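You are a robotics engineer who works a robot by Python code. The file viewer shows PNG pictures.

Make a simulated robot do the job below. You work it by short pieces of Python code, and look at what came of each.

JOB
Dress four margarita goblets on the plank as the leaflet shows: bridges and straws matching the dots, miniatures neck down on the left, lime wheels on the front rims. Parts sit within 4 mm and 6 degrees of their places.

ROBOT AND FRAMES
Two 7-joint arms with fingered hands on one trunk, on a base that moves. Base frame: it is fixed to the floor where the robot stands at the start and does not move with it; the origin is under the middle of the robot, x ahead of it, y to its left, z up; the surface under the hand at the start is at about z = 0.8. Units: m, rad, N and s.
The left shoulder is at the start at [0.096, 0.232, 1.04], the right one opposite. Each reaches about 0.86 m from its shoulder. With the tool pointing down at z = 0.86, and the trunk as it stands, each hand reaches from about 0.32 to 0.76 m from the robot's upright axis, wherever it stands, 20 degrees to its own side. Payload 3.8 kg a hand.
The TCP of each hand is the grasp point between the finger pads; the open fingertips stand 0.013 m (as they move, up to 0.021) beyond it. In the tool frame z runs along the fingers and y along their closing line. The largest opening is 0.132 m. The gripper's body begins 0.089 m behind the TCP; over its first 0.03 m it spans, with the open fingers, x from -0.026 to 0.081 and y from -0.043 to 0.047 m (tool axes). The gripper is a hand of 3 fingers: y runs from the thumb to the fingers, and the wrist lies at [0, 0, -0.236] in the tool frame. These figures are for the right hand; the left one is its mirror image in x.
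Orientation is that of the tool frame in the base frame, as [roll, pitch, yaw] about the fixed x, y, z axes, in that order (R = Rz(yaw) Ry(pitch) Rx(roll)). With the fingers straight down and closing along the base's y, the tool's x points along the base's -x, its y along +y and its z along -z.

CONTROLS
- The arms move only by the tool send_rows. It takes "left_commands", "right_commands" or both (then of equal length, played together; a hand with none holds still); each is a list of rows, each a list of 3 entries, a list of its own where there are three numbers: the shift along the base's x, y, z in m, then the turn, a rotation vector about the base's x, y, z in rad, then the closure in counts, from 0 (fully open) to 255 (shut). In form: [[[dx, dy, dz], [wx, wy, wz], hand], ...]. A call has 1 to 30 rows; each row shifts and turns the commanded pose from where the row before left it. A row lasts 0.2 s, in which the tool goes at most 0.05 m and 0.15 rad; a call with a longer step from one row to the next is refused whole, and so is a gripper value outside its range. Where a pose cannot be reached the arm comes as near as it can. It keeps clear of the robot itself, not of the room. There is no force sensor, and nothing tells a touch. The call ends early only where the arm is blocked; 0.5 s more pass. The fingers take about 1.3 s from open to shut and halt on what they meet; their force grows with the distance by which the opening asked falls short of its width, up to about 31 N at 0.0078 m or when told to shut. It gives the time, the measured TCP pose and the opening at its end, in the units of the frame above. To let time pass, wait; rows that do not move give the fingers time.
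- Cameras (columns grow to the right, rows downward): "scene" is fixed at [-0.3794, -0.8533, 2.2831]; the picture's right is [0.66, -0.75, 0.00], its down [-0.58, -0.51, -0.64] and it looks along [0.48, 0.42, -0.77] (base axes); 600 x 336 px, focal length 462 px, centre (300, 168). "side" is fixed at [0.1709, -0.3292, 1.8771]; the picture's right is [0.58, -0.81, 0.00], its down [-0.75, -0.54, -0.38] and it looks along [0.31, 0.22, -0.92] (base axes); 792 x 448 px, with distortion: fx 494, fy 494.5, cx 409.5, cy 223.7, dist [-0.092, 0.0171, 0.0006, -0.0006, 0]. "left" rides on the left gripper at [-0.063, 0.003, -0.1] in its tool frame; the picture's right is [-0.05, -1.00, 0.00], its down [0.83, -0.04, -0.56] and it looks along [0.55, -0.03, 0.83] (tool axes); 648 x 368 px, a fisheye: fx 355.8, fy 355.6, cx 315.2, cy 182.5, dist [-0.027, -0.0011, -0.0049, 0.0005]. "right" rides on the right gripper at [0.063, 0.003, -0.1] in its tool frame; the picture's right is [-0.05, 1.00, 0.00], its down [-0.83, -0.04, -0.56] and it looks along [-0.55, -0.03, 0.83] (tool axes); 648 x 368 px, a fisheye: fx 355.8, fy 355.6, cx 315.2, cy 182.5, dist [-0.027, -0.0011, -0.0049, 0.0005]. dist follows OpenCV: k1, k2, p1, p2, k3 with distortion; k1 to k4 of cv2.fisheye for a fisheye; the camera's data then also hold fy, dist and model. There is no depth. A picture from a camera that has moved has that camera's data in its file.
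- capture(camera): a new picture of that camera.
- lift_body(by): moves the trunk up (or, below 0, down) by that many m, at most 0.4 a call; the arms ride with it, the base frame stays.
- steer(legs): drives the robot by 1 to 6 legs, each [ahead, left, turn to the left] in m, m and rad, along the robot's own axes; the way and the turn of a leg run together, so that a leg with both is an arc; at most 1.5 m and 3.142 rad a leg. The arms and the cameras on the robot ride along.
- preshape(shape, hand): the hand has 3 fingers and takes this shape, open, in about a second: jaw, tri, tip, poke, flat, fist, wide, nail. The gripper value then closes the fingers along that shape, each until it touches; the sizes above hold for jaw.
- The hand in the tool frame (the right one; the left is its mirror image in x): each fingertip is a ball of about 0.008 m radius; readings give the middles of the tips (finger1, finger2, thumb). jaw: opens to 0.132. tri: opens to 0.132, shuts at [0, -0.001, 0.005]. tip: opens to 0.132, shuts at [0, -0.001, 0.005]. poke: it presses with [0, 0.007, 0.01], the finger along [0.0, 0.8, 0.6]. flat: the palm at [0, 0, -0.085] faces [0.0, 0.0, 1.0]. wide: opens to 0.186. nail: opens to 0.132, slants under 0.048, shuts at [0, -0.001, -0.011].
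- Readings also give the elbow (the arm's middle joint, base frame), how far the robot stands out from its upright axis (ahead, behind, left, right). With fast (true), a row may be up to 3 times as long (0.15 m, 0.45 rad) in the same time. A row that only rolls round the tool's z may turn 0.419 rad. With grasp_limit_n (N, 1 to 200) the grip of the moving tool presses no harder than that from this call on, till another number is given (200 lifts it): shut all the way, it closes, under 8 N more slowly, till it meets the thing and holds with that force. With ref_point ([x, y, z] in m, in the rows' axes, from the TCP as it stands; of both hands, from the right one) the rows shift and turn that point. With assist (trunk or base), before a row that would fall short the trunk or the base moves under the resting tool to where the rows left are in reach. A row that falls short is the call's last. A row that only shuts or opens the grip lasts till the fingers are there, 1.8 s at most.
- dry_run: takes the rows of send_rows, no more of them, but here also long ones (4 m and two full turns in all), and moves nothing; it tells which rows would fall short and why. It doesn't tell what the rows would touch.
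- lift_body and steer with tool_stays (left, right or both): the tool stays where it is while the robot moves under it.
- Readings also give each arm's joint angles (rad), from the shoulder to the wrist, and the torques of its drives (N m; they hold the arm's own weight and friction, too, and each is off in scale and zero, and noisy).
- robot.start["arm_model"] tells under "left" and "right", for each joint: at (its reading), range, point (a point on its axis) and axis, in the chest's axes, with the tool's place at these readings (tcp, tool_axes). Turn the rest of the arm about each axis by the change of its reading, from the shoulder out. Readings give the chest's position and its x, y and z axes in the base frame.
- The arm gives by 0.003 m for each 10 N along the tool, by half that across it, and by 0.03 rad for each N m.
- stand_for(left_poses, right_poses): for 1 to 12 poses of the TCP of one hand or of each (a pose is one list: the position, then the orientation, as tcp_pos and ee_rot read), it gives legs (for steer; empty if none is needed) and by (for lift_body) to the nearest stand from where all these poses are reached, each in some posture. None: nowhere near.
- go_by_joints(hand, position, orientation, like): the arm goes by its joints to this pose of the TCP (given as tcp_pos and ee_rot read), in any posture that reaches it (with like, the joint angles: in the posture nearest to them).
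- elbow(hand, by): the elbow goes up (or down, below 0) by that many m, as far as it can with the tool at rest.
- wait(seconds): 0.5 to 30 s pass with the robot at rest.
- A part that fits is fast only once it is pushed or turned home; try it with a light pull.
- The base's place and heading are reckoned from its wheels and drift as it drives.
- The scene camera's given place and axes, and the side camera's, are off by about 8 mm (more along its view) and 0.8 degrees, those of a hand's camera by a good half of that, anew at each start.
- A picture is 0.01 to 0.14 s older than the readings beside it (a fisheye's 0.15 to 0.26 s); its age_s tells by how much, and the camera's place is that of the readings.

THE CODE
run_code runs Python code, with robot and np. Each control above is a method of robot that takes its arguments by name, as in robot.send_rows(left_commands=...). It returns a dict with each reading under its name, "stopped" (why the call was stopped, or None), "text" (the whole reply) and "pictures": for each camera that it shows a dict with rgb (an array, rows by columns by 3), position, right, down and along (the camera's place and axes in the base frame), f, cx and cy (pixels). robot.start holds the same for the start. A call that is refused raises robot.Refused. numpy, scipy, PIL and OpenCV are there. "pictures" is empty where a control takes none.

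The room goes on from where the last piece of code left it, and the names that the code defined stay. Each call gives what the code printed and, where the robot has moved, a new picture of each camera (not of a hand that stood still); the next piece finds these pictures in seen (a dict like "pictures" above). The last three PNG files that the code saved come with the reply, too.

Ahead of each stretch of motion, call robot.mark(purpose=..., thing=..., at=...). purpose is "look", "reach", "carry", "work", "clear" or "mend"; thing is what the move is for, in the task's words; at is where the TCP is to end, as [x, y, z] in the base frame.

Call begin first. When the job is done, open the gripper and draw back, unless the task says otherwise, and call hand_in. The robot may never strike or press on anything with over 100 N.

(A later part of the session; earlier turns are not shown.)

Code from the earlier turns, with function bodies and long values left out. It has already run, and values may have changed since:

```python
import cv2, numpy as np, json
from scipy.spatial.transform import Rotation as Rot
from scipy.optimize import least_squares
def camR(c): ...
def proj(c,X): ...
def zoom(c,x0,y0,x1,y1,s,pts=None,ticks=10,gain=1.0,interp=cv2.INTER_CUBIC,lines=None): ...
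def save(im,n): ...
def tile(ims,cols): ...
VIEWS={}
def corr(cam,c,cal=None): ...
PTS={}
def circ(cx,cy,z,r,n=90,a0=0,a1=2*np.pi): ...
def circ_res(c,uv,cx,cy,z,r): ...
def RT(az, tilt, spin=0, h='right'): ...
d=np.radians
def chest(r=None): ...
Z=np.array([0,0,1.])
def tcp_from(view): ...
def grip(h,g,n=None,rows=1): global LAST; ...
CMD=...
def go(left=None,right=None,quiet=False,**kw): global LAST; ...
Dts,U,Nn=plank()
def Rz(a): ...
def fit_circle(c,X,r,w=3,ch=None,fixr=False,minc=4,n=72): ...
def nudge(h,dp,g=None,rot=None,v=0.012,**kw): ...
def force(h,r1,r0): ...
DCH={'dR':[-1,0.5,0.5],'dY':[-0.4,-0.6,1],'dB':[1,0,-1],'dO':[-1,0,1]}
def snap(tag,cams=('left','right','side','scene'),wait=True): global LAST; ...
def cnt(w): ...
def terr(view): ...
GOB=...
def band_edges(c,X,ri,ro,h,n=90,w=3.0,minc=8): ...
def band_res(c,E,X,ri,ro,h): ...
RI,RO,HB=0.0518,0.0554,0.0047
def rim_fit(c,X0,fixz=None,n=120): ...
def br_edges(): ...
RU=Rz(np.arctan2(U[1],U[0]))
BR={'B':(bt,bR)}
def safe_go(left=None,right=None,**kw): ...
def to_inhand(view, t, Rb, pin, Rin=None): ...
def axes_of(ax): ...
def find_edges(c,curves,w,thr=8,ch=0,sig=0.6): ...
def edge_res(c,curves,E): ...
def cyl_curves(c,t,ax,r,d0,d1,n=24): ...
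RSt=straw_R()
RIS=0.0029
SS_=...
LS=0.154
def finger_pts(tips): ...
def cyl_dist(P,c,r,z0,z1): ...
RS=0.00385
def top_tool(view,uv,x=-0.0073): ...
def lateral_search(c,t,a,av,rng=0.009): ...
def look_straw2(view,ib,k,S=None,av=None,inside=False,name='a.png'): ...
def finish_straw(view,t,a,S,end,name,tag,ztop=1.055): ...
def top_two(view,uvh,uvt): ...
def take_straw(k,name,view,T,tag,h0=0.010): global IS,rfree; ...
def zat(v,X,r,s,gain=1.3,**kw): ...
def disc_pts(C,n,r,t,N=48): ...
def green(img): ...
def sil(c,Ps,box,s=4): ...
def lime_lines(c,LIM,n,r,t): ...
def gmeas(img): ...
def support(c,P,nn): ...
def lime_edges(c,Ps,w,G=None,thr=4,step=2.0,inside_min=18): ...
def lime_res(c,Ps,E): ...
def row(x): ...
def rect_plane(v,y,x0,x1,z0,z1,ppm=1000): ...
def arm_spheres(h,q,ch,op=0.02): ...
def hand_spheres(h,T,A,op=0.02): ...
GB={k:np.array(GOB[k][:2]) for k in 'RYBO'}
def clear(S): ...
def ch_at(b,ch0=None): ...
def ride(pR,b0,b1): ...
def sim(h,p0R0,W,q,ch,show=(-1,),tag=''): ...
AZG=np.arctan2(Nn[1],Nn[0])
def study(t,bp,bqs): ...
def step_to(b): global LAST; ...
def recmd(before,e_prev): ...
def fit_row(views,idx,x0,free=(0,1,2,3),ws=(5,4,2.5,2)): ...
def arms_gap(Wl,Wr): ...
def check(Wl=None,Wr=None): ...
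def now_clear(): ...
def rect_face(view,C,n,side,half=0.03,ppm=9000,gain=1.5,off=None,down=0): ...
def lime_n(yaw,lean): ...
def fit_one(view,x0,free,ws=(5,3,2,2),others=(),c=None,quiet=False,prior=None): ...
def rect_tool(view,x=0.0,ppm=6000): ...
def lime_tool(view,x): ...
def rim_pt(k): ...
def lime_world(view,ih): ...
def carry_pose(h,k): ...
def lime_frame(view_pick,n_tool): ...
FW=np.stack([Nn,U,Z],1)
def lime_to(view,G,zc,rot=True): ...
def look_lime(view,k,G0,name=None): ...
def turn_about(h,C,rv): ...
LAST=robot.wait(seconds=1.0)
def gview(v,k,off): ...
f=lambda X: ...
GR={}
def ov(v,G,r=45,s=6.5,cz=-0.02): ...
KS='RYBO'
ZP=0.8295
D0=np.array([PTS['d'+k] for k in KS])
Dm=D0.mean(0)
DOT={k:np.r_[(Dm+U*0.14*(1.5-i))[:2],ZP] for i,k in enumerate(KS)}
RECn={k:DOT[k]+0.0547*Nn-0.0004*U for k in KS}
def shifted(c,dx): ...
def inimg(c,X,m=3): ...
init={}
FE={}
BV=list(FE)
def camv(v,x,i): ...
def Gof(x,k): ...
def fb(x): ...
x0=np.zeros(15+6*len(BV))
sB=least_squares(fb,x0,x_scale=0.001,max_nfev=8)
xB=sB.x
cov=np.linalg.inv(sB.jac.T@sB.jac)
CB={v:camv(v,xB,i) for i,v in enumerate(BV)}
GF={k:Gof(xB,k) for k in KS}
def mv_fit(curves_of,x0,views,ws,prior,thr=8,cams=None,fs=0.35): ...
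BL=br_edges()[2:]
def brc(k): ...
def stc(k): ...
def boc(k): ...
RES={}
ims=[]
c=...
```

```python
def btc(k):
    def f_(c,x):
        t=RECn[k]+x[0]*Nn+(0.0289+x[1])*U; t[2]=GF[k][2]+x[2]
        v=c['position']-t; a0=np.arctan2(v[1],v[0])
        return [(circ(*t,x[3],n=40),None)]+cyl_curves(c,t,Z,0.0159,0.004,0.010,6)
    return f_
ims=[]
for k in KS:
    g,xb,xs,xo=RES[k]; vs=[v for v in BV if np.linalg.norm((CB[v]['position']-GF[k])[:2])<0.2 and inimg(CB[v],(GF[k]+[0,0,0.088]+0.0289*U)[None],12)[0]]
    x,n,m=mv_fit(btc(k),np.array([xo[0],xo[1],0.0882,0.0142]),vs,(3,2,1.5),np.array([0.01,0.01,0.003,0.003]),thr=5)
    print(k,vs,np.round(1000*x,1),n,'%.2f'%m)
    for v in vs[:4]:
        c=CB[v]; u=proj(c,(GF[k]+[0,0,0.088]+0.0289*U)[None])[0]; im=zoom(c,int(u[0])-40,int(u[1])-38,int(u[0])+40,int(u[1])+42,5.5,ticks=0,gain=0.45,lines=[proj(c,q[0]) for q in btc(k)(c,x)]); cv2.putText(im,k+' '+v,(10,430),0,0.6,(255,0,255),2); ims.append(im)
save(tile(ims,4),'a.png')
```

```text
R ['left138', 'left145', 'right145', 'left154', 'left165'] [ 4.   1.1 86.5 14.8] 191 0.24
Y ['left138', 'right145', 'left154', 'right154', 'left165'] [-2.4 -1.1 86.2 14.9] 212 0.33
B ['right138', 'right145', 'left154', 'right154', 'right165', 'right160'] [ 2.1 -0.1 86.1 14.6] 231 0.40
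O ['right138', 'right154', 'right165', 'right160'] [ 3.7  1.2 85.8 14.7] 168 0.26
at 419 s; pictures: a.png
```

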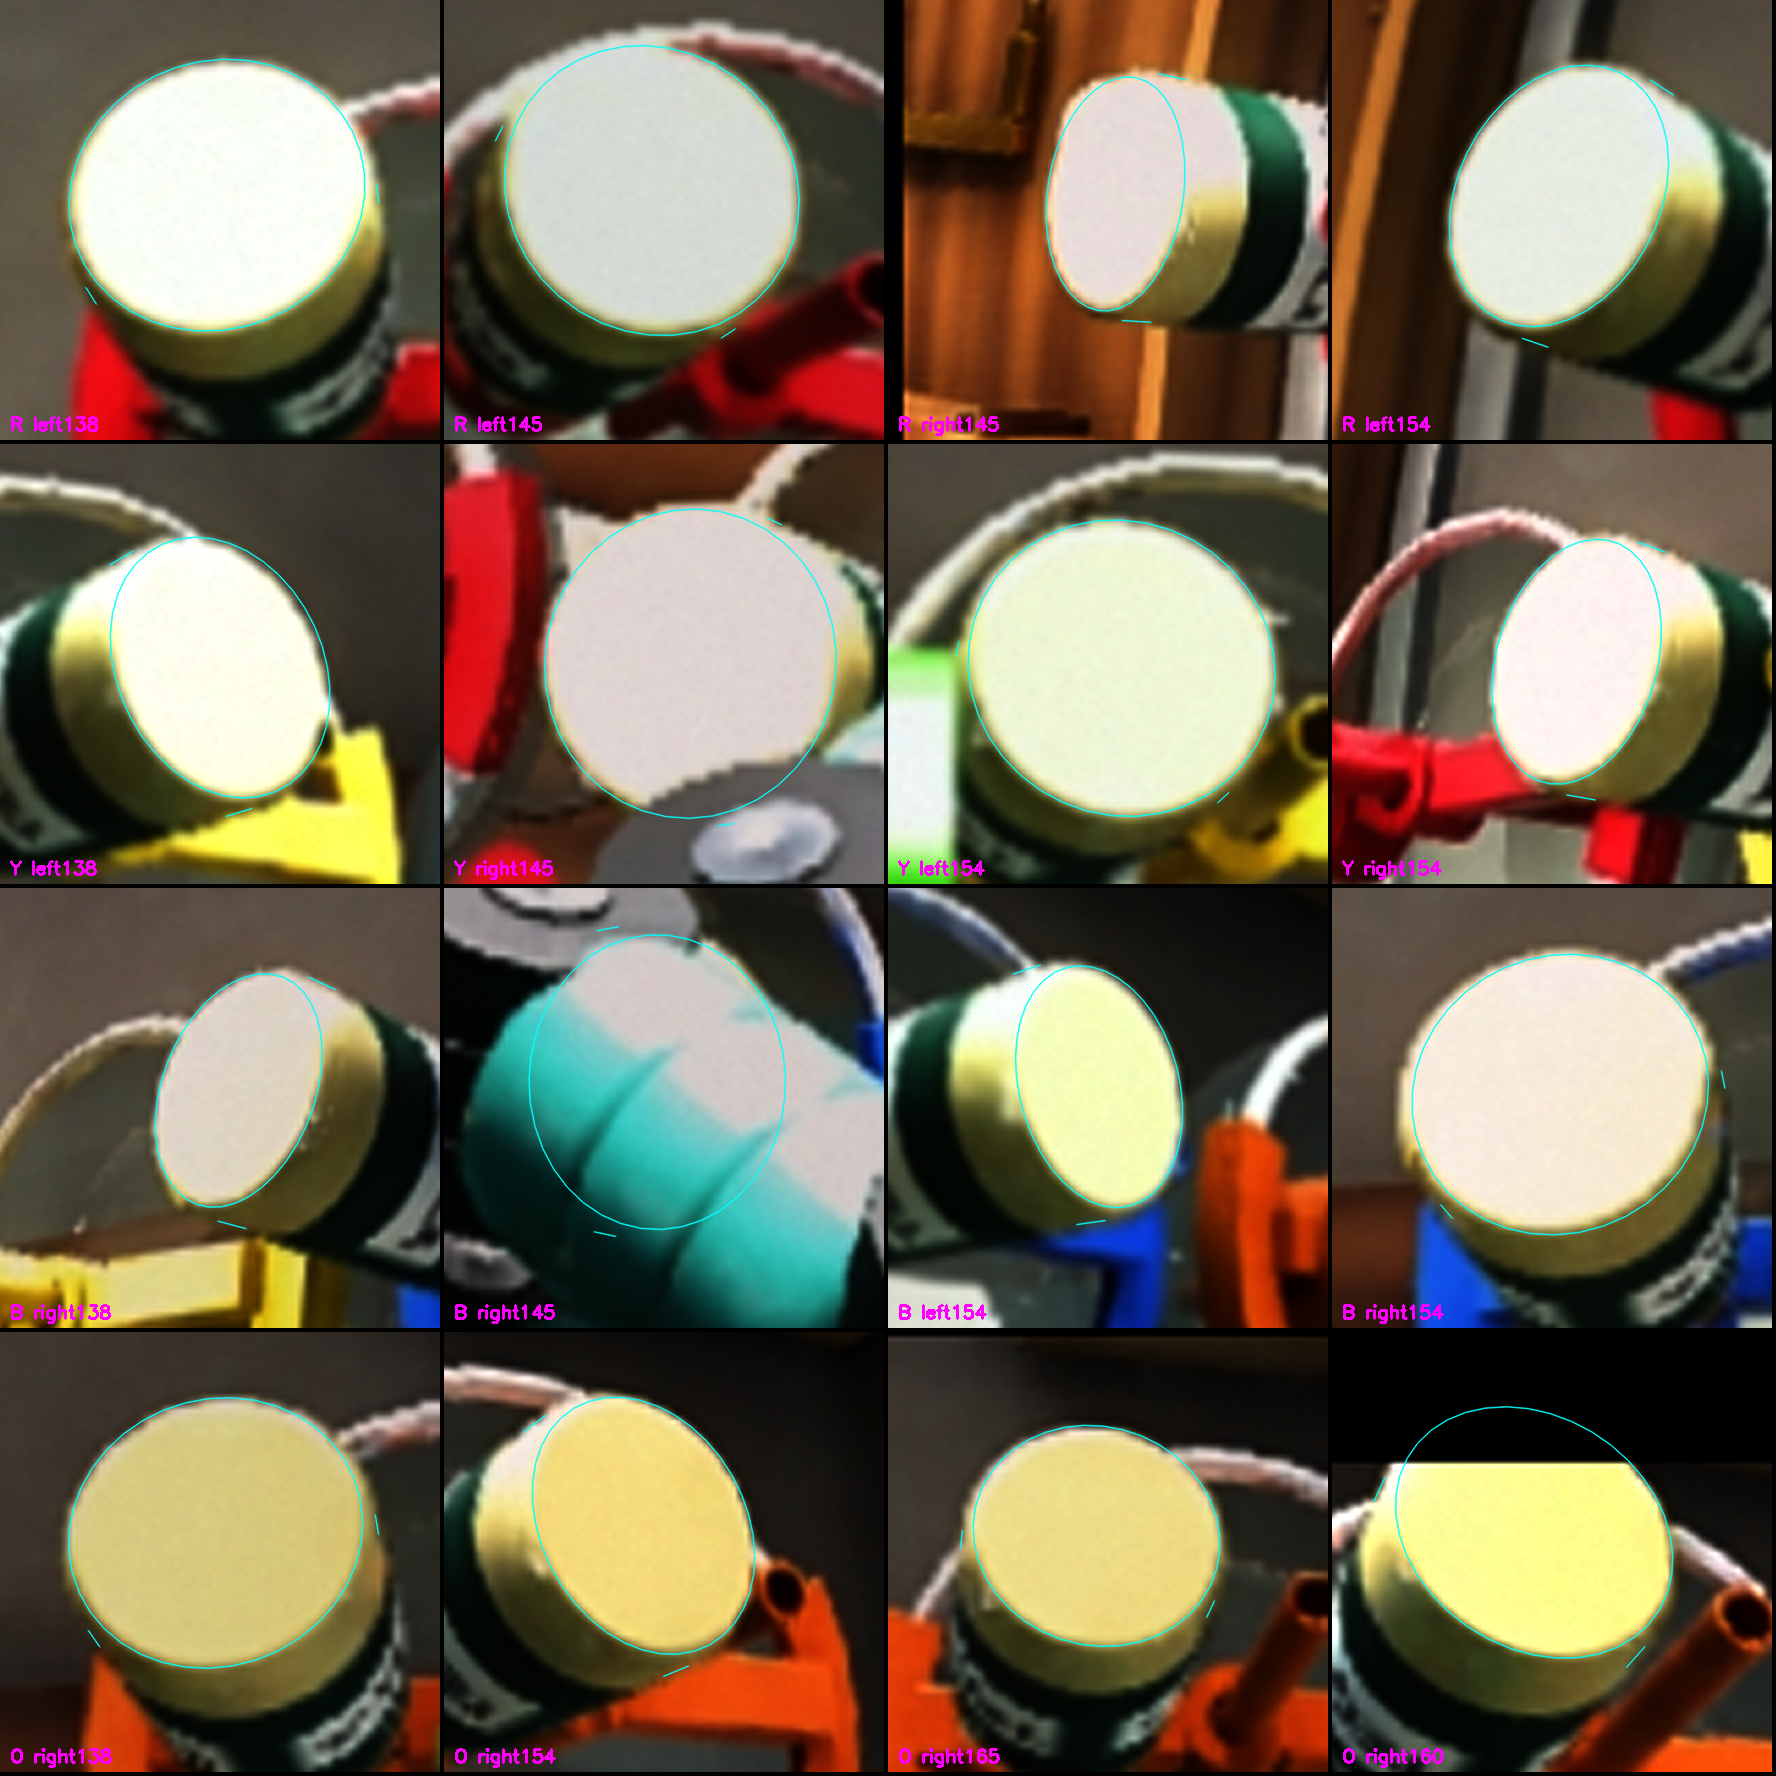

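```python
Mn=np.eye(3)-2*np.outer(Nn,Nn); RSl=Mn@RSt@np.diag([-1,1,1]); RBl=RT(AZG-np.pi/2,d(8),0,'left')
print(np.round(FW.T@RSl,3)); print(np.round(FW.T@RBl,3))
c=corr(*VIEWS['left165']); OFFL=c['position']-CB['left165']['position']; print('odometry offset',OFFL)
def part_pts(k):
    g,xb,xs,xo=RES[k]; O=RECn[k]+OFFL
    return np.r_[(O+xo[0]*Nn+(0.0289+xo[1])*U)[:2],1.068],np.r_[(O+xs[0]*Nn+xs[1]*U)[:2],1.0513]
BTr,STr=part_pts('R'); BTy,STy=part_pts('Y'); print(BTr,STr,STy)
pgb=BTr-0.014*Z-RBl@np.array([0,0.001,0.005]); GPl=np.array([0.0062,0.0002,0.0052])
psr=STr-0.009*Z-RSl@GPl; psy=STy-0.009*Z-RSl@GPl
W1=[dict(p=pgb+0.075*Z-0.01*Nn,R=RBl,g=cnt(0.046),v=0.04,b=0.03),dict(p=pgb+0.03*Z,v=0.02)]
W2=[dict(p=pgb,v=0.02),dict(p=pgb+0.04*Z),dict(p=psr+0.05*Z,R=RSl),dict(p=psr),dict(p=psr+0.05*Z),dict(p=psy+0.05*Z),dict(p=psy)]
check(W1,None); check(W1+W2,None)
```

```text
[[ 0.521  0.851  0.056]
 [ 0.84  -0.524  0.139]
 [ 0.148 -0.025 -0.989]]
[[-0.     1.     0.   ]
 [ 0.99   0.    -0.139]
 [-0.139  0.    -0.99 ]]
odometry offset [-0.0039 -0.0005 -0.0002]
[0.3942 0.1669 1.068 ] [0.3877 0.1372 1.0513] [0.3535 0.0051 1.0513]
 left 15 err 0.0001 q [ 1.69  0.75 -0.97  1.1  -1.51  1.82 -2.62] elb [0.16 0.36 1.23] q2max 1.00 q4 1.10..2.07 q6max 1.86 {'bot': (0.006, 14), 'straw': (0.03, 14), 'gob': (0.093, 14), 'leaf': (0.449, 14)}
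gap between arms (np.float64(0.18), 0)
every row is in reach
left fingertips at the last pose, as now bent (base frame): [[0.469, 0.142, 1.082], [0.474, 0.165, 1.079], [0.325, 0.184, 1.083]]
 left 26 err 0.0000 q [ 1.81  0.35 -1.14  1.13 -1.68  1.81 -2.79] elb [0.18 0.22 1.23] q2max 1.00 q4 1.10..2.07 q6max 1.88 {'bot': (-0.004, 14), 'straw': (-0.002, 25), 'gob': (0.05, 25), 'leaf': (0.377, 25)}
gap between arms (np.float64(0.096), 24)
every row is in reach
left fingertips at the last pose, as now bent (base frame): [[0.401, -0.057, 1.035], [0.417, -0.04, 1.038], [0.3, 0.054, 1.043]]
at 419 s; pictures: scene, side
```

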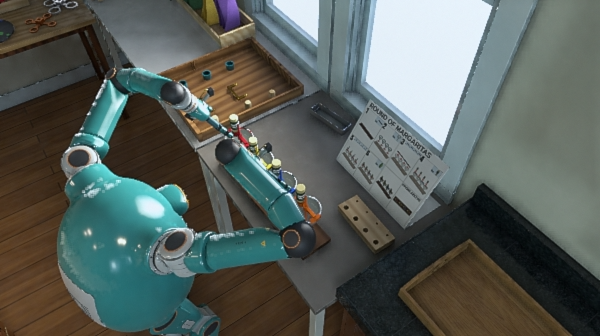

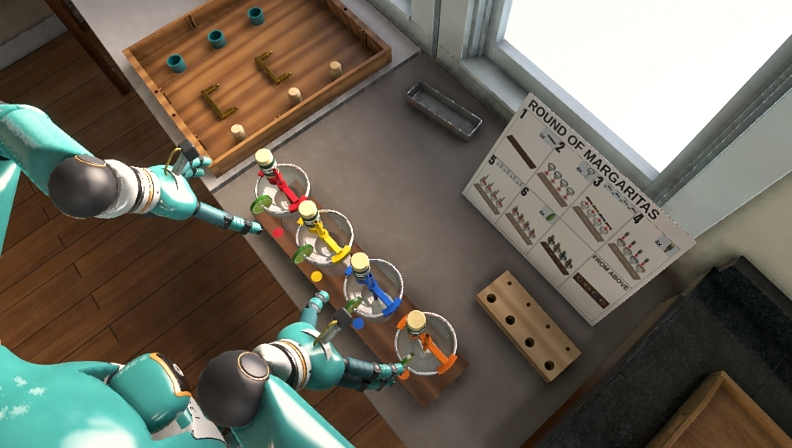

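```python
def fing(op):
    # measured finger chain (tool frame) at opening op
    out=[]; e=op/2
    for x,s,chain in((0.012,1,[(0.008+e,0.005,0.008),(0.0235+0.9*e,-0.016,0.0095),(0.039+0.55*e,-0.046,0.011),(0.03,-0.095,0.013)]),(-0.012,1,[(0.008+e,0.005,0.008),(0.0235+0.9*e,-0.016,0.0095),(0.039+0.55*e,-0.046,0.011),(0.03,-0.095,0.013)]),(0,-1,[(0.009+e,0.004,0.008),(0.0195+0.9*e,-0.021,0.0095),(0.0405+0.55*e,-0.046,0.011),(0.03,-0.095,0.013)])):
        ch=np.array(chain)
        for a,b in zip(ch[:-1],ch[1:]):
            for u in np.linspace(0,1,7): m=a+(b-a)*u; out.append([x,s*m[0],m[1],m[2]])
    return np.array(out)
for da in(0,6,11,16):
    R=Rz(d(da))@RSl; o=[]
    for ST_,BT_ in((STr,BTr),(STy,BTy)):
        p=ST_-0.009*Z-R@GPl
        for op in(0.0,0.012,0.02):
            F=fing(op); P=p+F[:,:3]@R.T; o.append(round(1000*(cyl_dist(P,BT_,0.016,0.99,1.068)-F[:,3]).min(),1))
    print(da,o); sim('left',CMD['left'],W1+[dict(p=STr-0.009*Z-R@GPl,R=R)],np.array(LAST['left_joint angles']),chest())
for op in(0.046,0.03):
    F=fing(op); P=pgb+F[:,:3]@RBl.T; print(op,'bottle grasp: straw clearance',round(1000*(cyl_dist(P,STr,0.004,0.99,1.052)-F[:,3]).min(),1),'bottle',np.round(1000*(cyl_dist(P,BTr,0.016,0.99,1.068)-F[:,3]).reshape(3,-1).min(1),1))
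```

```text
0 [np.float64(7.0), np.float64(8.4), np.float64(8.6), np.float64(0.2), np.float64(3.1), np.float64(4.0)]
 left 19 err 0.0000 q [ 1.71  0.65 -1.12  1.27 -1.69  1.81 -2.96] elb [0.17 0.33 1.23] q2max 1.00 q4 1.10..2.07 q6max 1.87 {'bot': (-0.005, 15), 'straw': (0.003, 16), 'gob': (0.05, 18), 'leaf': (0.413, 18)}
6 [np.float64(6.0), np.float64(10.0), np.float64(10.5), np.float64(-0.8), np.float64(3.9), np.float64(5.7)]
 left 18 err 0.0000 q [ 1.71  0.64 -1.12  1.24 -1.68  1.82 -2.87] elb [0.17 0.32 1.23] q2max 1.00 q4 1.10..2.07 q6max 1.86 {'bot': (-0.008, 14), 'straw': (0.002, 15), 'gob': (0.05, 17), 'leaf': (0.411, 17)}
11 [np.float64(5.2), np.float64(9.2), np.float64(12.0), np.float64(-1.6), np.float64(2.8), np.float64(6.0)]
 left 18 err 0.0000 q [ 1.72  0.63 -1.13  1.22 -1.68  1.83 -2.79] elb [0.17 0.32 1.23] q2max 1.00 q4 1.10..2.07 q6max 1.87 {'bot': (-0.005, 14), 'straw': (0.003, 15), 'gob': (0.05, 17), 'leaf': (0.41, 17)}
16 [np.float64(4.3), np.float64(8.0), np.float64(10.8), np.float64(-2.5), np.float64(1.6), np.float64(4.7)]
 left 17 err 0.0000 q [ 1.72  0.62 -1.13  1.2  -1.67  1.84 -2.72] elb [0.17 0.31 1.23] q2max 1.00 q4 1.10..2.07 q6max 1.86 {'bot': (-0.006, 14), 'straw': (0.004, 16), 'gob': (0.05, 16), 'leaf': (0.409, 16)}
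0.046 bottle grasp: straw clearance 23.8 bottle [8.3 8.3 9. ]
0.03 bottle grasp: straw clearance 17.4 bottle [1. 1. 1.]
at 419 s; pictures: none, as the robot has not moved
```

```python
RSl=Rz(d(5))@RSl
robot.mark(purpose='mend',thing='red bridge and miniature',at=list(pgb))
e=terr('left165')[0]; print(e)
W1=[dict(p=pgb-e+0.075*Z-0.01*Nn,R=RBl,g=cnt(0.046),v=0.04,b=0.03),dict(p=pgb-e+0.032*Z,v=0.02)]
safe_go(left=W1); snap('166'); print(terr('left166'))
def cam_rel(view,k,G0,fixz=0.9808):
    # camera re-placed so that this goblet's rim falls on its place in the plank's frame
    c=corr(*VIEWS[view]); G,n,m=rim_fit(c,G0,fixz=fixz,n=200); print(view,'rim',np.round(G,4),n,'%.2f'%m)
    return shifted(c,GF[k]-G),G
c,G=cam_rel('left166','R',GF['R']+OFFL); CB['left166']=c
def show(v,k,box=(150,0,480,330),s=3.4,extra=()):
    c=CB[v]; L=[proj(c,q[0]) for q in brc(k)(c,RES[k][1])+stc(k)(c,RES[k][2])]+[proj(c,circ(*GF[k],r_,n=200)) for r_ in(RI,RO)]+list(extra)
    return zoom(c,*box,s,ticks=20,lines=L)
xt,n,m=mv_fit(btc('R'),np.array([0.004,0.0011,0.0865,0.0148]),['left166'],(8,4,2),np.array([0.01,0.01,0.0005,0.0002]),thr=5); print(np.round(1000*xt,1),n,m)
save(tile([zoom(c,150,0,480,330,2.8,ticks=20),show('left166','R',s=2.8,extra=[proj(c,q[0]) for q in btc('R')(c,xt)])],2),'a.png')
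```

```text
[ 0.0064  0.0017 -0.0048]
left rows 15 err mm [ 3.9  0.4 -2.9] deg [ 0.45  0.58 -0.31]
t 422.3 stopped None chest [-0.1801, 0.0174, 1.1779] base [-0.17, 0.0205, 0.023]
left [0.3908, 0.1665, 1.0928] [-3.13, 0.134, 1.366] open 0.0455 tips [[-0.0119, 0.0305, 0.0053], [0.0114, 0.0309, 0.005], [0.0001, -0.032, 0.0042]] 
   q [1.726, 0.759, -1.035, 1.091, -1.456, 1.808, -2.625] tq [16.64, 5.18, 4.64, 1.62, 0.22, -0.07, -0.13] elb [0.1621, 0.3551, 1.2424]
(array([ 0.0039,  0.0021, -0.0015]), array([ 0.0075,  0.0088, -0.006 ]))
left166 rim [0.3855 0.1368 0.9808] 181 0.49
[ 4.8  1.4 86.5 14.8] 40 0.24447731578522008
at 423 s; pictures: scene, left, side, a.png
```

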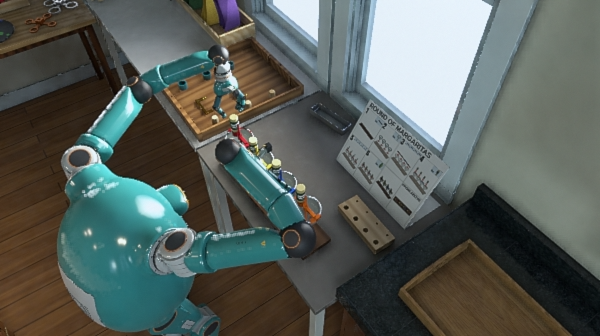

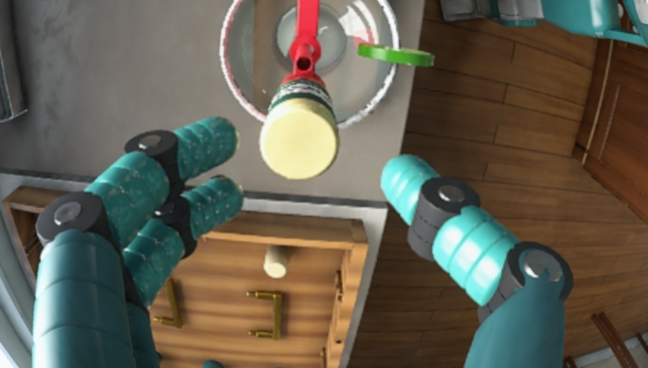

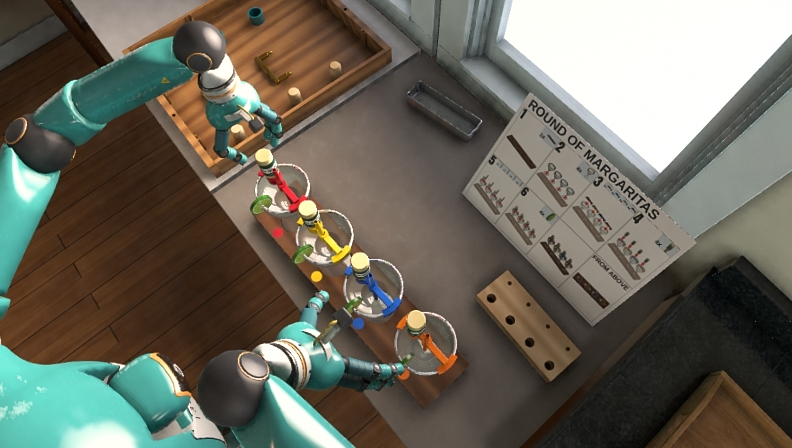

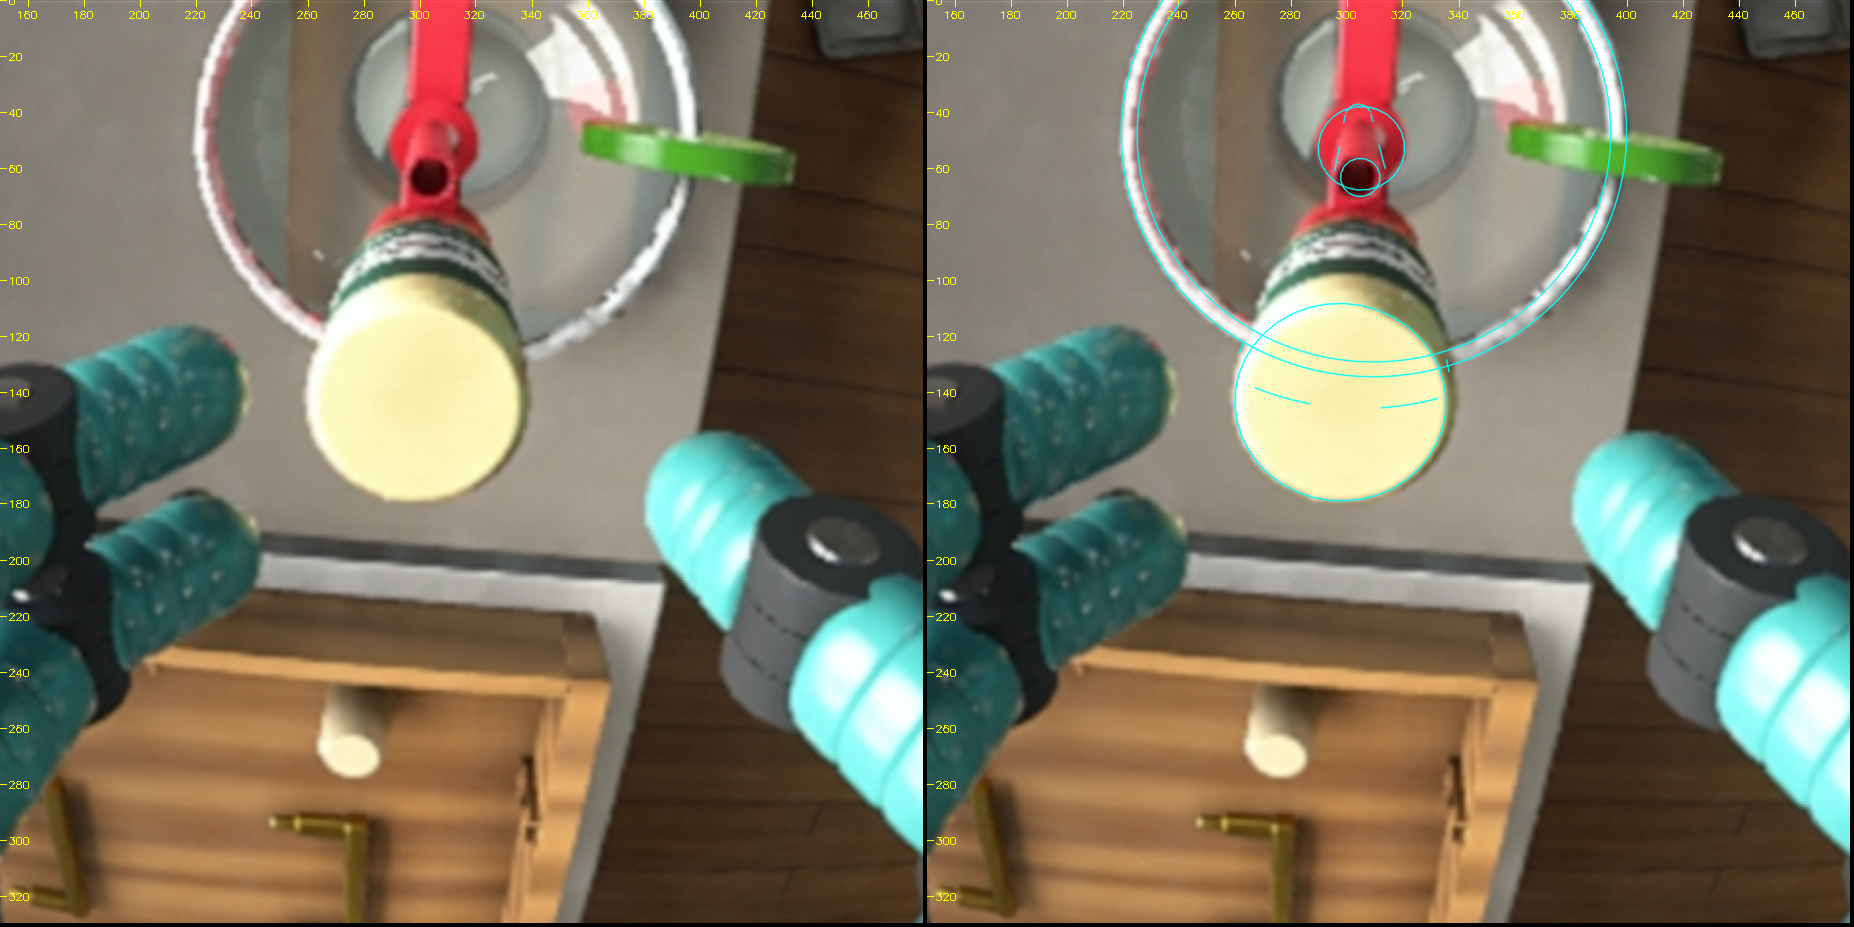

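```python
def beamc(k):
    def f_(c,x):
        t=RECn[k]+x[0]*Nn+x[1]*U; t[2]=GF[k][2]+0.0122; R=Rz(x[2]); u_,n_=R@U,R@Nn
        L=[(t+np.outer(np.linspace(-0.011,-0.04,14),u_)+s*x[3]*n_,None) for s in(-1,1)]
        for a0 in(0,np.pi): a=AZG+a0+np.linspace(-0.75,0.75,11); L.append((t+x[4]*np.stack([np.cos(a),np.sin(a),0*a],1),None))
        return L
    return f_
XBM,n,m=mv_fit(beamc('R'),np.array([0.0039,0.0,0,0.0056,0.0088]),['left166'],(3,2,1.5),np.array([0.01,0.001,0.1,0.003,0.003])); print(np.round(1000*XBM,2),'yaw',np.degrees(XBM[2]),n,m)
c0=corr(*VIEWS['left166']); off=c0['position']-CB['left166']['position']
BT=RECn['R']+off+xt[0]*Nn+(0.0289+xt[1])*U; BT[2]=1.068
pn,_=to_inhand('left166',BT-0.015*Z,None,[0,0.0013,0.005])
go(left=[dict(p=pn+0.02*Z,v=0.01,b=0.004),dict(p=pn,v=0.008,g=cnt(0.038))],quiet=True); snap('167',('left',)); print(terr('left167'))
c,G=cam_rel('left167','R',G); CB['left167']=c
xt,n,m=mv_fit(btc('R'),xt,['left167'],(8,4,2),np.array([0.01,0.01,0.0005,0.0002]),thr=5); print(np.round(1000*xt,1),n,m)
off=corr(*VIEWS['left167'])['position']-c['position']; BT=RECn['R']+off+xt[0]*Nn+(0.0289+xt[1])*U; BT[2]=1.068
p,R=tcp_from('left167'); print('grip point in tool',np.round(1000*R.T@(BT-0.015*Z-p),1))
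x,n,m=mv_fit(beamc('R'),XBM,['left167'],(3,2,1.5),np.array([0.01,0.001,0.1,0.0003,0.0003])); print(np.round(1000*x,2),'yaw',np.degrees(x[2]),n,m)
save(zoom(c,150,0,480,300,4,ticks=20,lines=[proj(c,q[0]) for q in btc('R')(c,xt)+beamc('R')(c,x)]+[proj(c,circ(*GF['R'],r_,n=200)) for r_ in(RI,RO)]),'a.png')
```

```text
[  3.98   0.42 -23.82   5.87   9.  ] yaw -1.364751250934428 38 0.16585315902644332
left rows 6 err mm [ 5.3  0.3 -3.5] deg [ 0.44  0.52 -0.18]
(array([ 0.007 ,  0.0005, -0.0019]), array([ 0.0062,  0.0072, -0.0062]))
left167 rim [0.3862 0.1361 0.9808] 180 0.77
[ 4.4  2.7 84.8 14.9] 35 0.221369352682221
grip point in tool [ 1.6 -1.7  4.3]
[  3.87   0.56 -19.91   6.     9.05] yaw -1.1409991880999812 38 0.13475951692085575
at 425 s; pictures: scene, left, side, a.png
```

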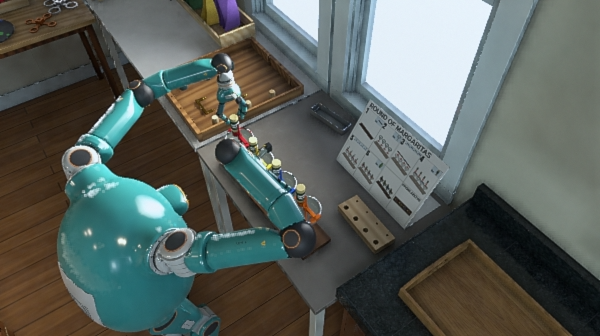

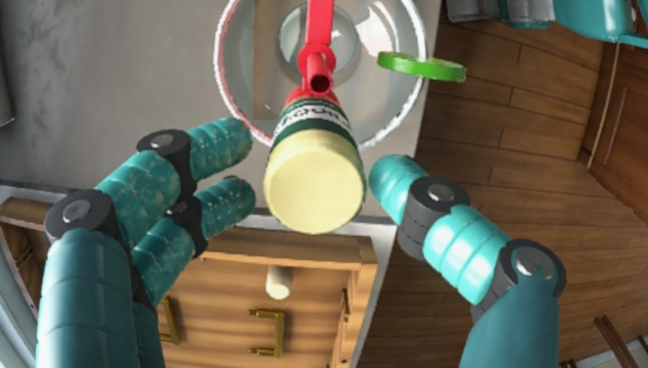

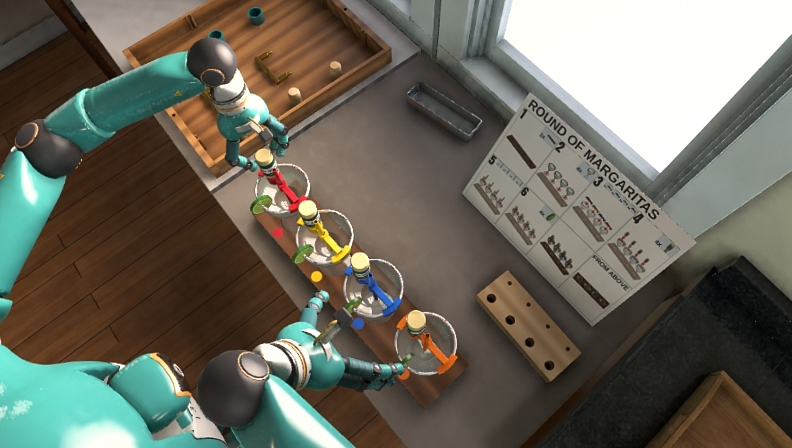

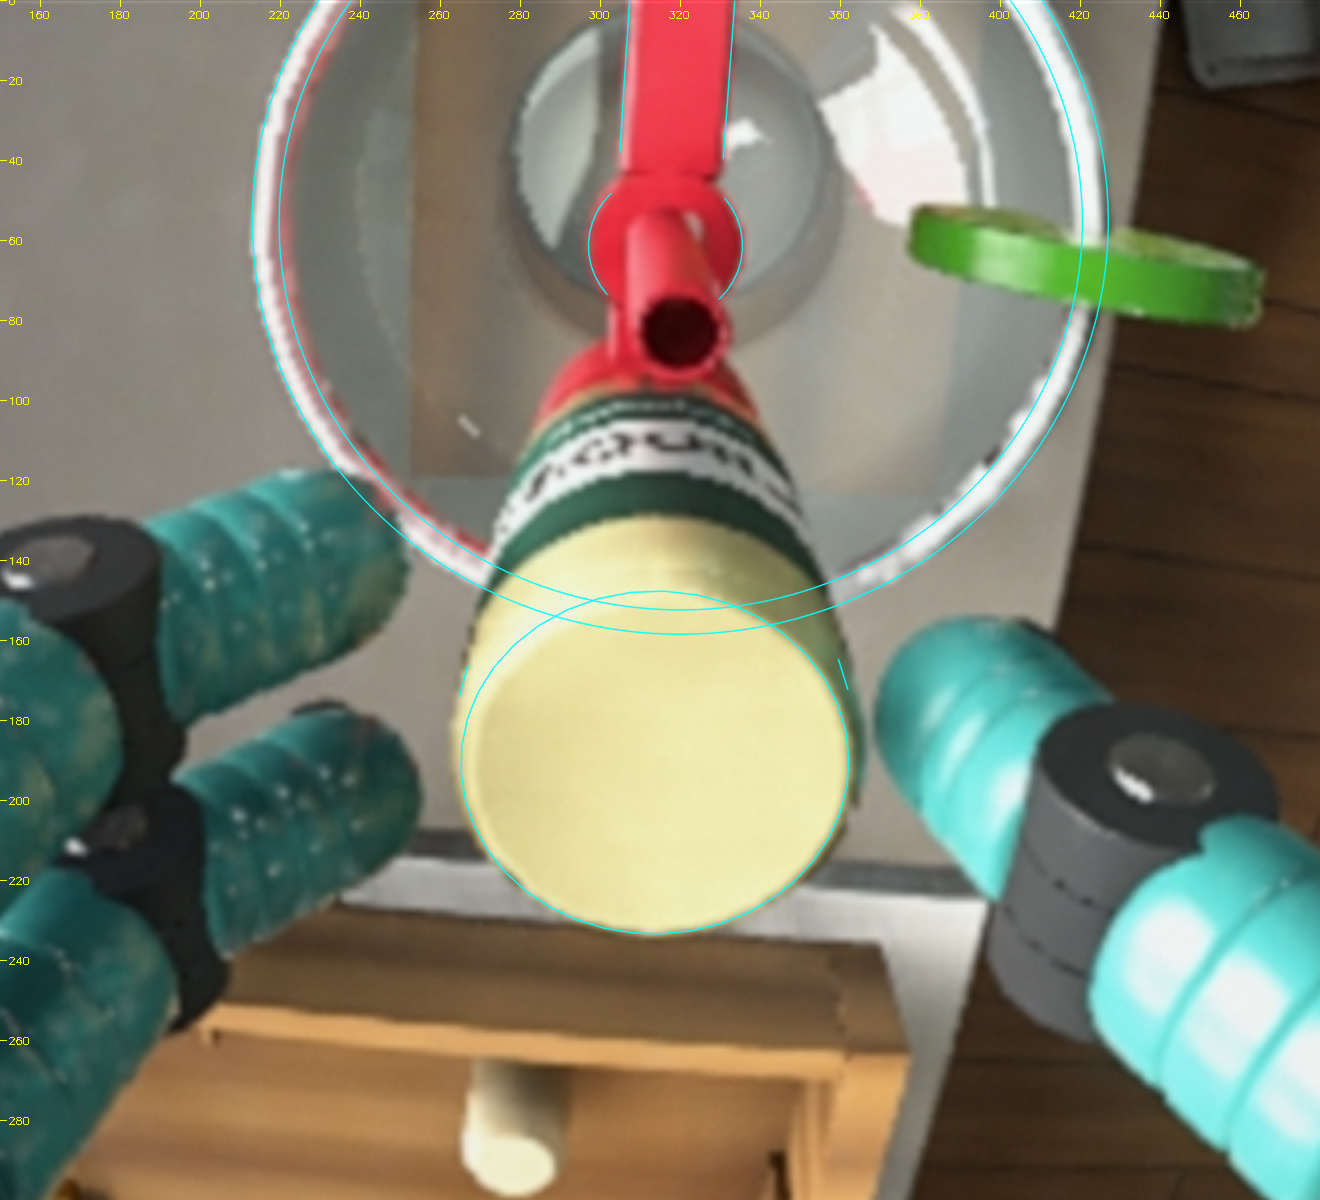

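```python
print(RES); print(GF); print(RECn); print('XBM',XBM); print('xt',xt); print(STr,STy,GPl); print(RBl,RSl)
c=VIEWS['left167'][1]
from PIL import Image
Image.fromarray(c['rgb']).resize((1296,736),Image.LANCZOS).save('a.png')
r=robot.capture(camera='side'); Image.fromarray(r['pictures']['side']['rgb']).resize((1584,896),Image.LANCZOS).save('b.png')
```

```text
{'R': (array([ 0.0014, -0.0002,  0.1512]), array([ 0.0039,  0.0014, -0.0268]), array([0.0033, 0.0001, 0.0061, 0.0011, 0.0705]), array([0.0037, 0.0016, 0.0077, 0.024 ])), 'Y': (array([-0.0019,  0.0003,  0.1512]), array([-0.002 ,  0.0013, -0.0004]), array([-0.0038,  0.0038,  0.0008, -0.0019,  0.0705]), array([-0.0027, -0.0017, -0.0036, -0.0488])), 'B': (array([ 0.0003, -0.0002,  0.1512]), array([ 0.0006,  0.0013, -0.0049]), array([ 0.0004,  0.0015, -0.0007, -0.0015,  0.07  ]), array([ 0.0018,  0.0001,  0.0214, -0.0153])), 'O': (array([0.001 , 0.0003, 0.1512]), array([ 0.0028, -0.0002, -0.0058]), array([ 0.0019, -0.0002,  0.0021,  0.0002,  0.0693]), array([0.0035, 0.0016, 0.0126, 0.0191]))}
{'R': array([0.3897, 0.1379, 0.9807]), 'Y': array([0.3586, 0.0018, 0.9807]), 'B': array([ 0.3326, -0.1363,  0.9807]), 'O': array([ 0.3054, -0.2732,  0.9807])}
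{'R': array([0.3883, 0.1383, 0.8295]), 'Y': array([0.3603, 0.0011, 0.8295]), 'B': array([ 0.3324, -0.136 ,  0.8295]), 'O': array([ 0.3044, -0.2732,  0.8295])}
XBM [ 0.004   0.0004 -0.0238  0.0059  0.009 ]
xt [0.0044 0.0027 0.0848 0.0149]
[0.3877 0.1372 1.0513] [0.3535 0.0051 1.0513] [0.0062 0.0002 0.0052]
[[ 0.1978  0.9799 -0.0278]
 [ 0.9703 -0.1997 -0.1364]
 [-0.1392  0.     -0.9903]] [[ 0.6134  0.7865  0.0719]
 [ 0.7758 -0.6171  0.1316]
 [ 0.1479 -0.025  -0.9887]]
at 425 s; pictures: a.png, b.png
```

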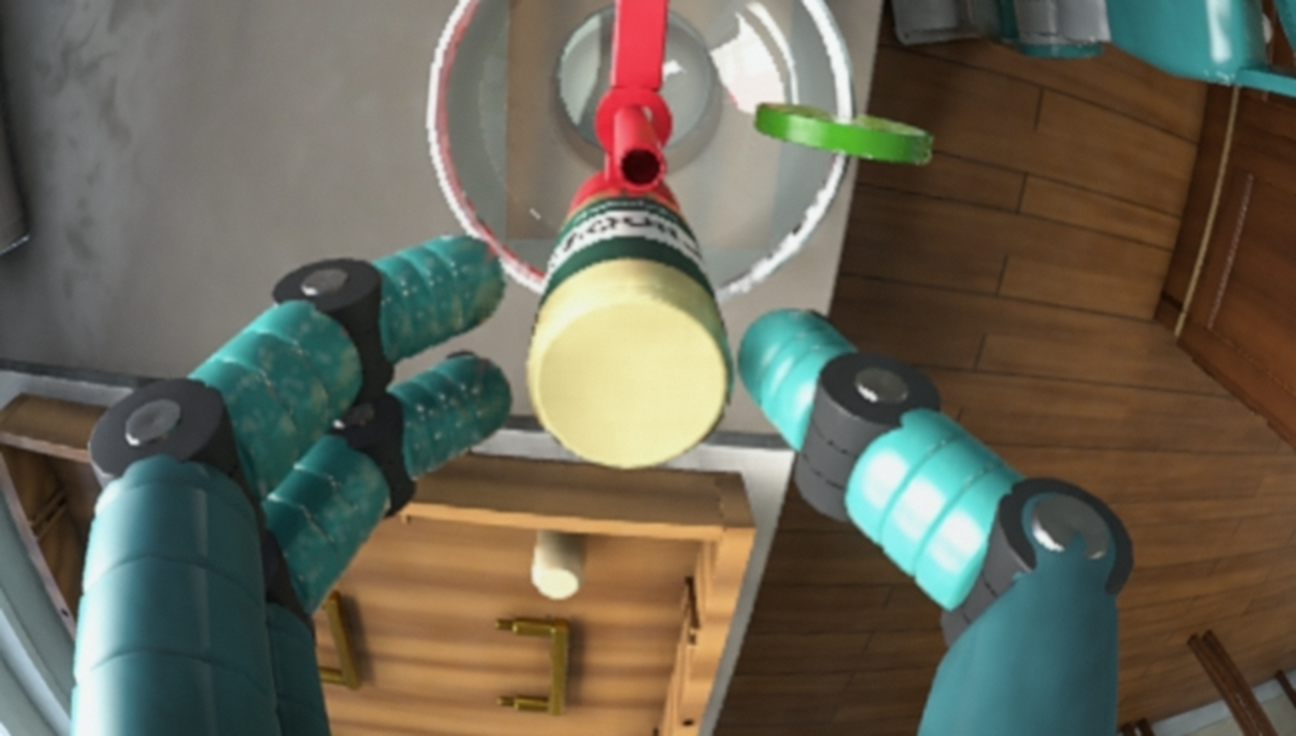

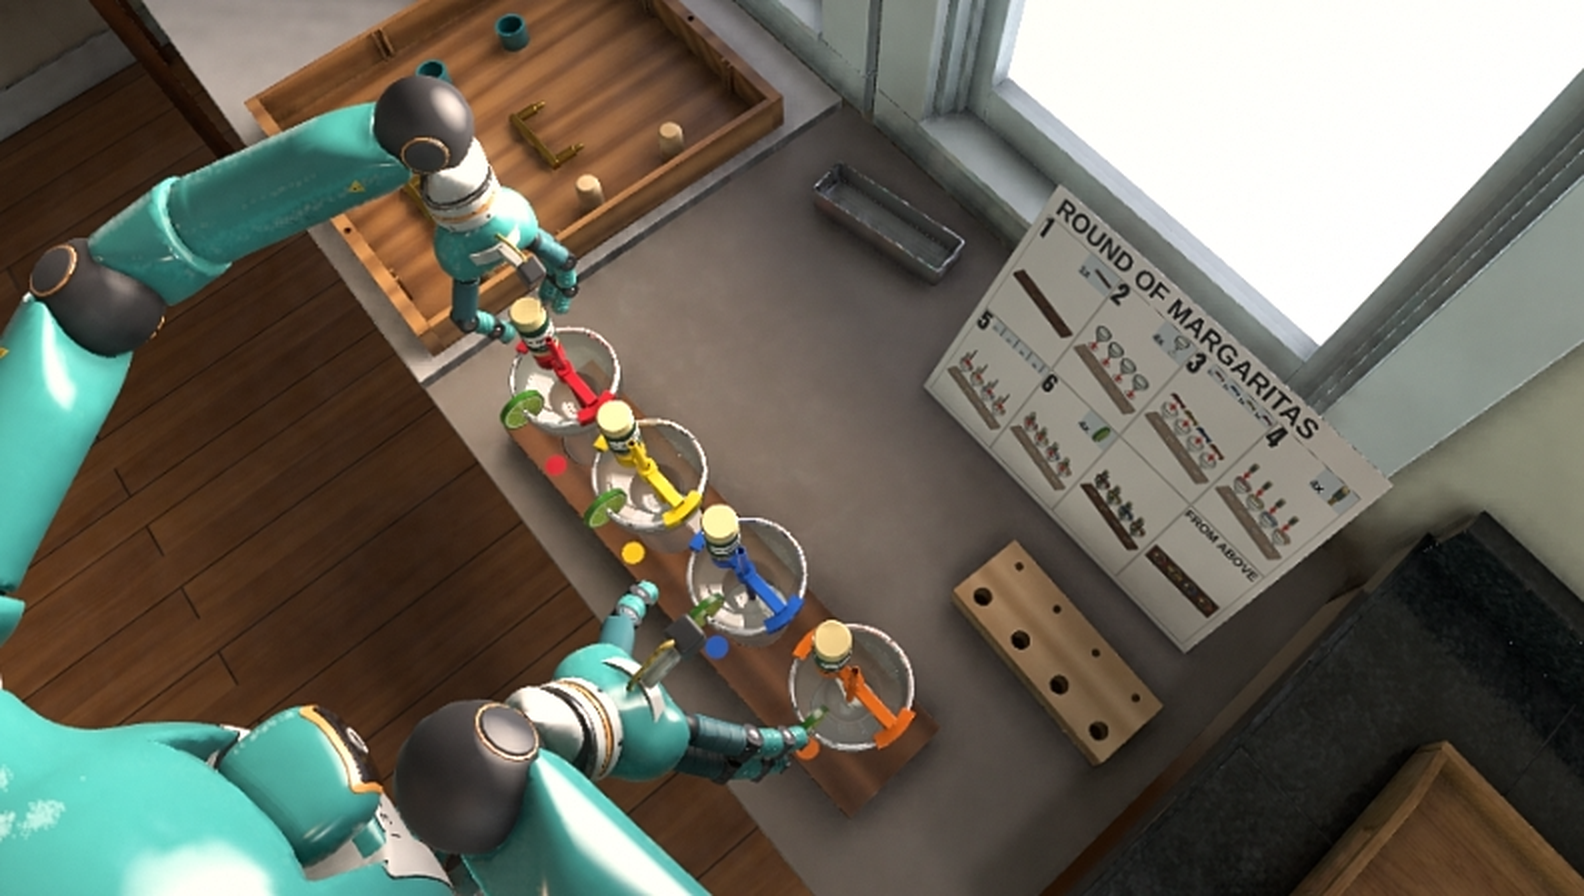

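```python
print('G',G)
def meas(view,k='R',G0=None,xb=None,xt0=None,pr=True):
    global G
    c,G_=cam_rel(view,k,G if G0 is None else G0); CB[view]=c
    b=mv_fit(beamc(k),XBM if xb is None else xb,[view],(3,2,1.5),np.array([0.01,0.001,0.1,0.0003,0.0003]))
    t=mv_fit(btc(k),xt if xt0 is None else xt0,[view],(8,4,2),np.array([0.01,0.01,0.0005,0.0002]),thr=5)
    if pr: print('bridge',np.round(1000*b[0],1),b[1:],'\nbottle',np.round(1000*t[0],1),t[1:])
    return c,G_,b[0],t[0]
c,G_,b,t=meas('left167')
def ov(view,b,t,k='R',box=(190,0,480,250),s=4):
    c=CB[view]
    L=[proj(c,q[0]) for q in beamc(k)(c,b)+btc(k)(c,t)]+[proj(c,circ(*GF[k],r_,n=200)) for r_ in(RI,RO)]
    return zoom(c,*box,s,ticks=20,lines=L)
save(ov('left167',b,t),'a.png')
```

```text
G [0.3862 0.1361 0.9808]
left167 rim [0.3862 0.1361 0.9808] 181 0.76
bridge [  3.9   0.6 -19.9   6.    9. ] (38, np.float64(0.134548818053037)) 
bottle [ 4.4  2.7 84.8 14.9] (35, np.float64(0.198695512713861))
at 425 s; pictures: a.png
```

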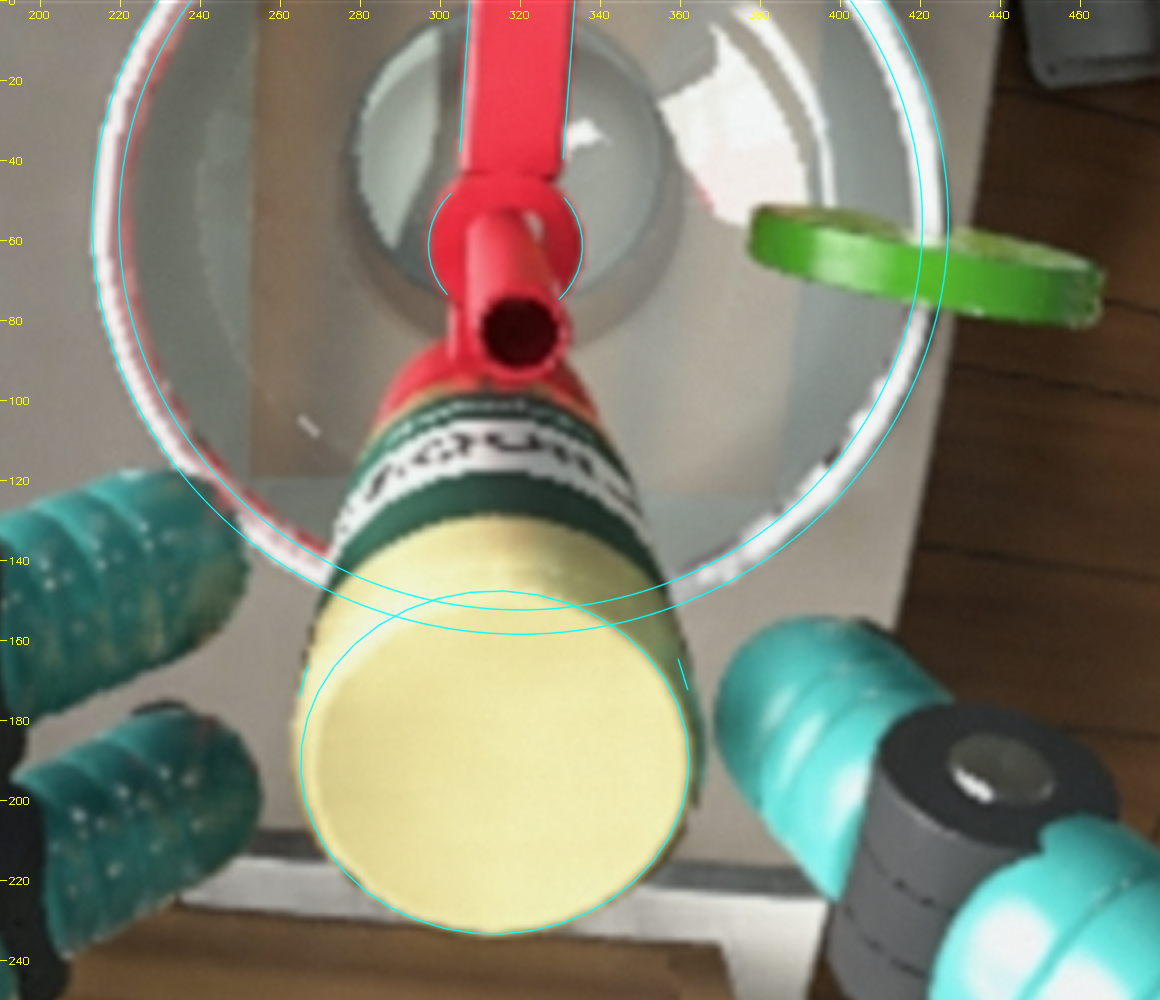

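```python
robot.mark(purpose='mend',thing='red bridge with its miniature',at=[0.392,0.166,1.056])
r0=LAST
nudge('left',-0.0028*Nn,v=0.012)
grip('left',255,6)
snap('168',('left',))
print(force('left',LAST,r0), LAST['left_opening'],LAST['left_fingertips'])
c,G_,b,t=meas('left168')
save(ov('left168',b,t),'a.png')
```

```text
left rows 1 err mm [ 8.2 -0.4 -2.9] deg [ 0.44  0.52 -0.18]
t 425.5 stopped None chest [-0.1801, 0.0174, 1.1779] base [-0.17, 0.0205, 0.023]
left [0.3953, 0.1649, 1.0565] [-3.131, 0.134, 1.368] open 0.0375 tips [[-0.0121, 0.027, 0.0049], [0.0124, 0.026, 0.005], [0.0001, -0.0281, 0.0041]] 
   q [1.667, 0.754, -1.049, 1.121, -1.48, 1.747, -2.621] tq [16.71, 4.91, 4.95, 0.97, 0.29, 0.0, -0.16] elb [0.1662, 0.3581, 1.2222]
t 426.8 stopped None chest [-0.18, 0.0174, 1.1779] base [-0.17, 0.0205, 0.023]
left [0.3953, 0.1648, 1.0563] [-3.131, 0.134, 1.366] open 0.0253 tips [[-0.0116, 0.0207, 0.0045], [0.0112, 0.0216, 0.0049], [0.0, -0.0218, 0.0043]] 
   q [1.667, 0.754, -1.051, 1.121, -1.48, 1.747, -2.621] tq [17.53, 5.02, 5.21, 0.88, 0.22, 0.02, -0.15] elb [0.1662, 0.3581, 1.2222]
[-0.3  0.1  0.1] 0.0253 [[-0.0116, 0.0207, 0.0045], [0.0112, 0.0216, 0.0049], [0.0, -0.0218, 0.0043]]
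left168 rim [0.3865 0.1349 0.9824] 121 0.73
bridge [  3.5  -0.7 -79.5   5.8   9. ] (25, np.float64(0.4534287153685666)) 
bottle [ 3.8  2.5 84.9 14.3] (43, np.float64(0.21992651093977136))
at 427 s; pictures: scene, left, side, a.png
```

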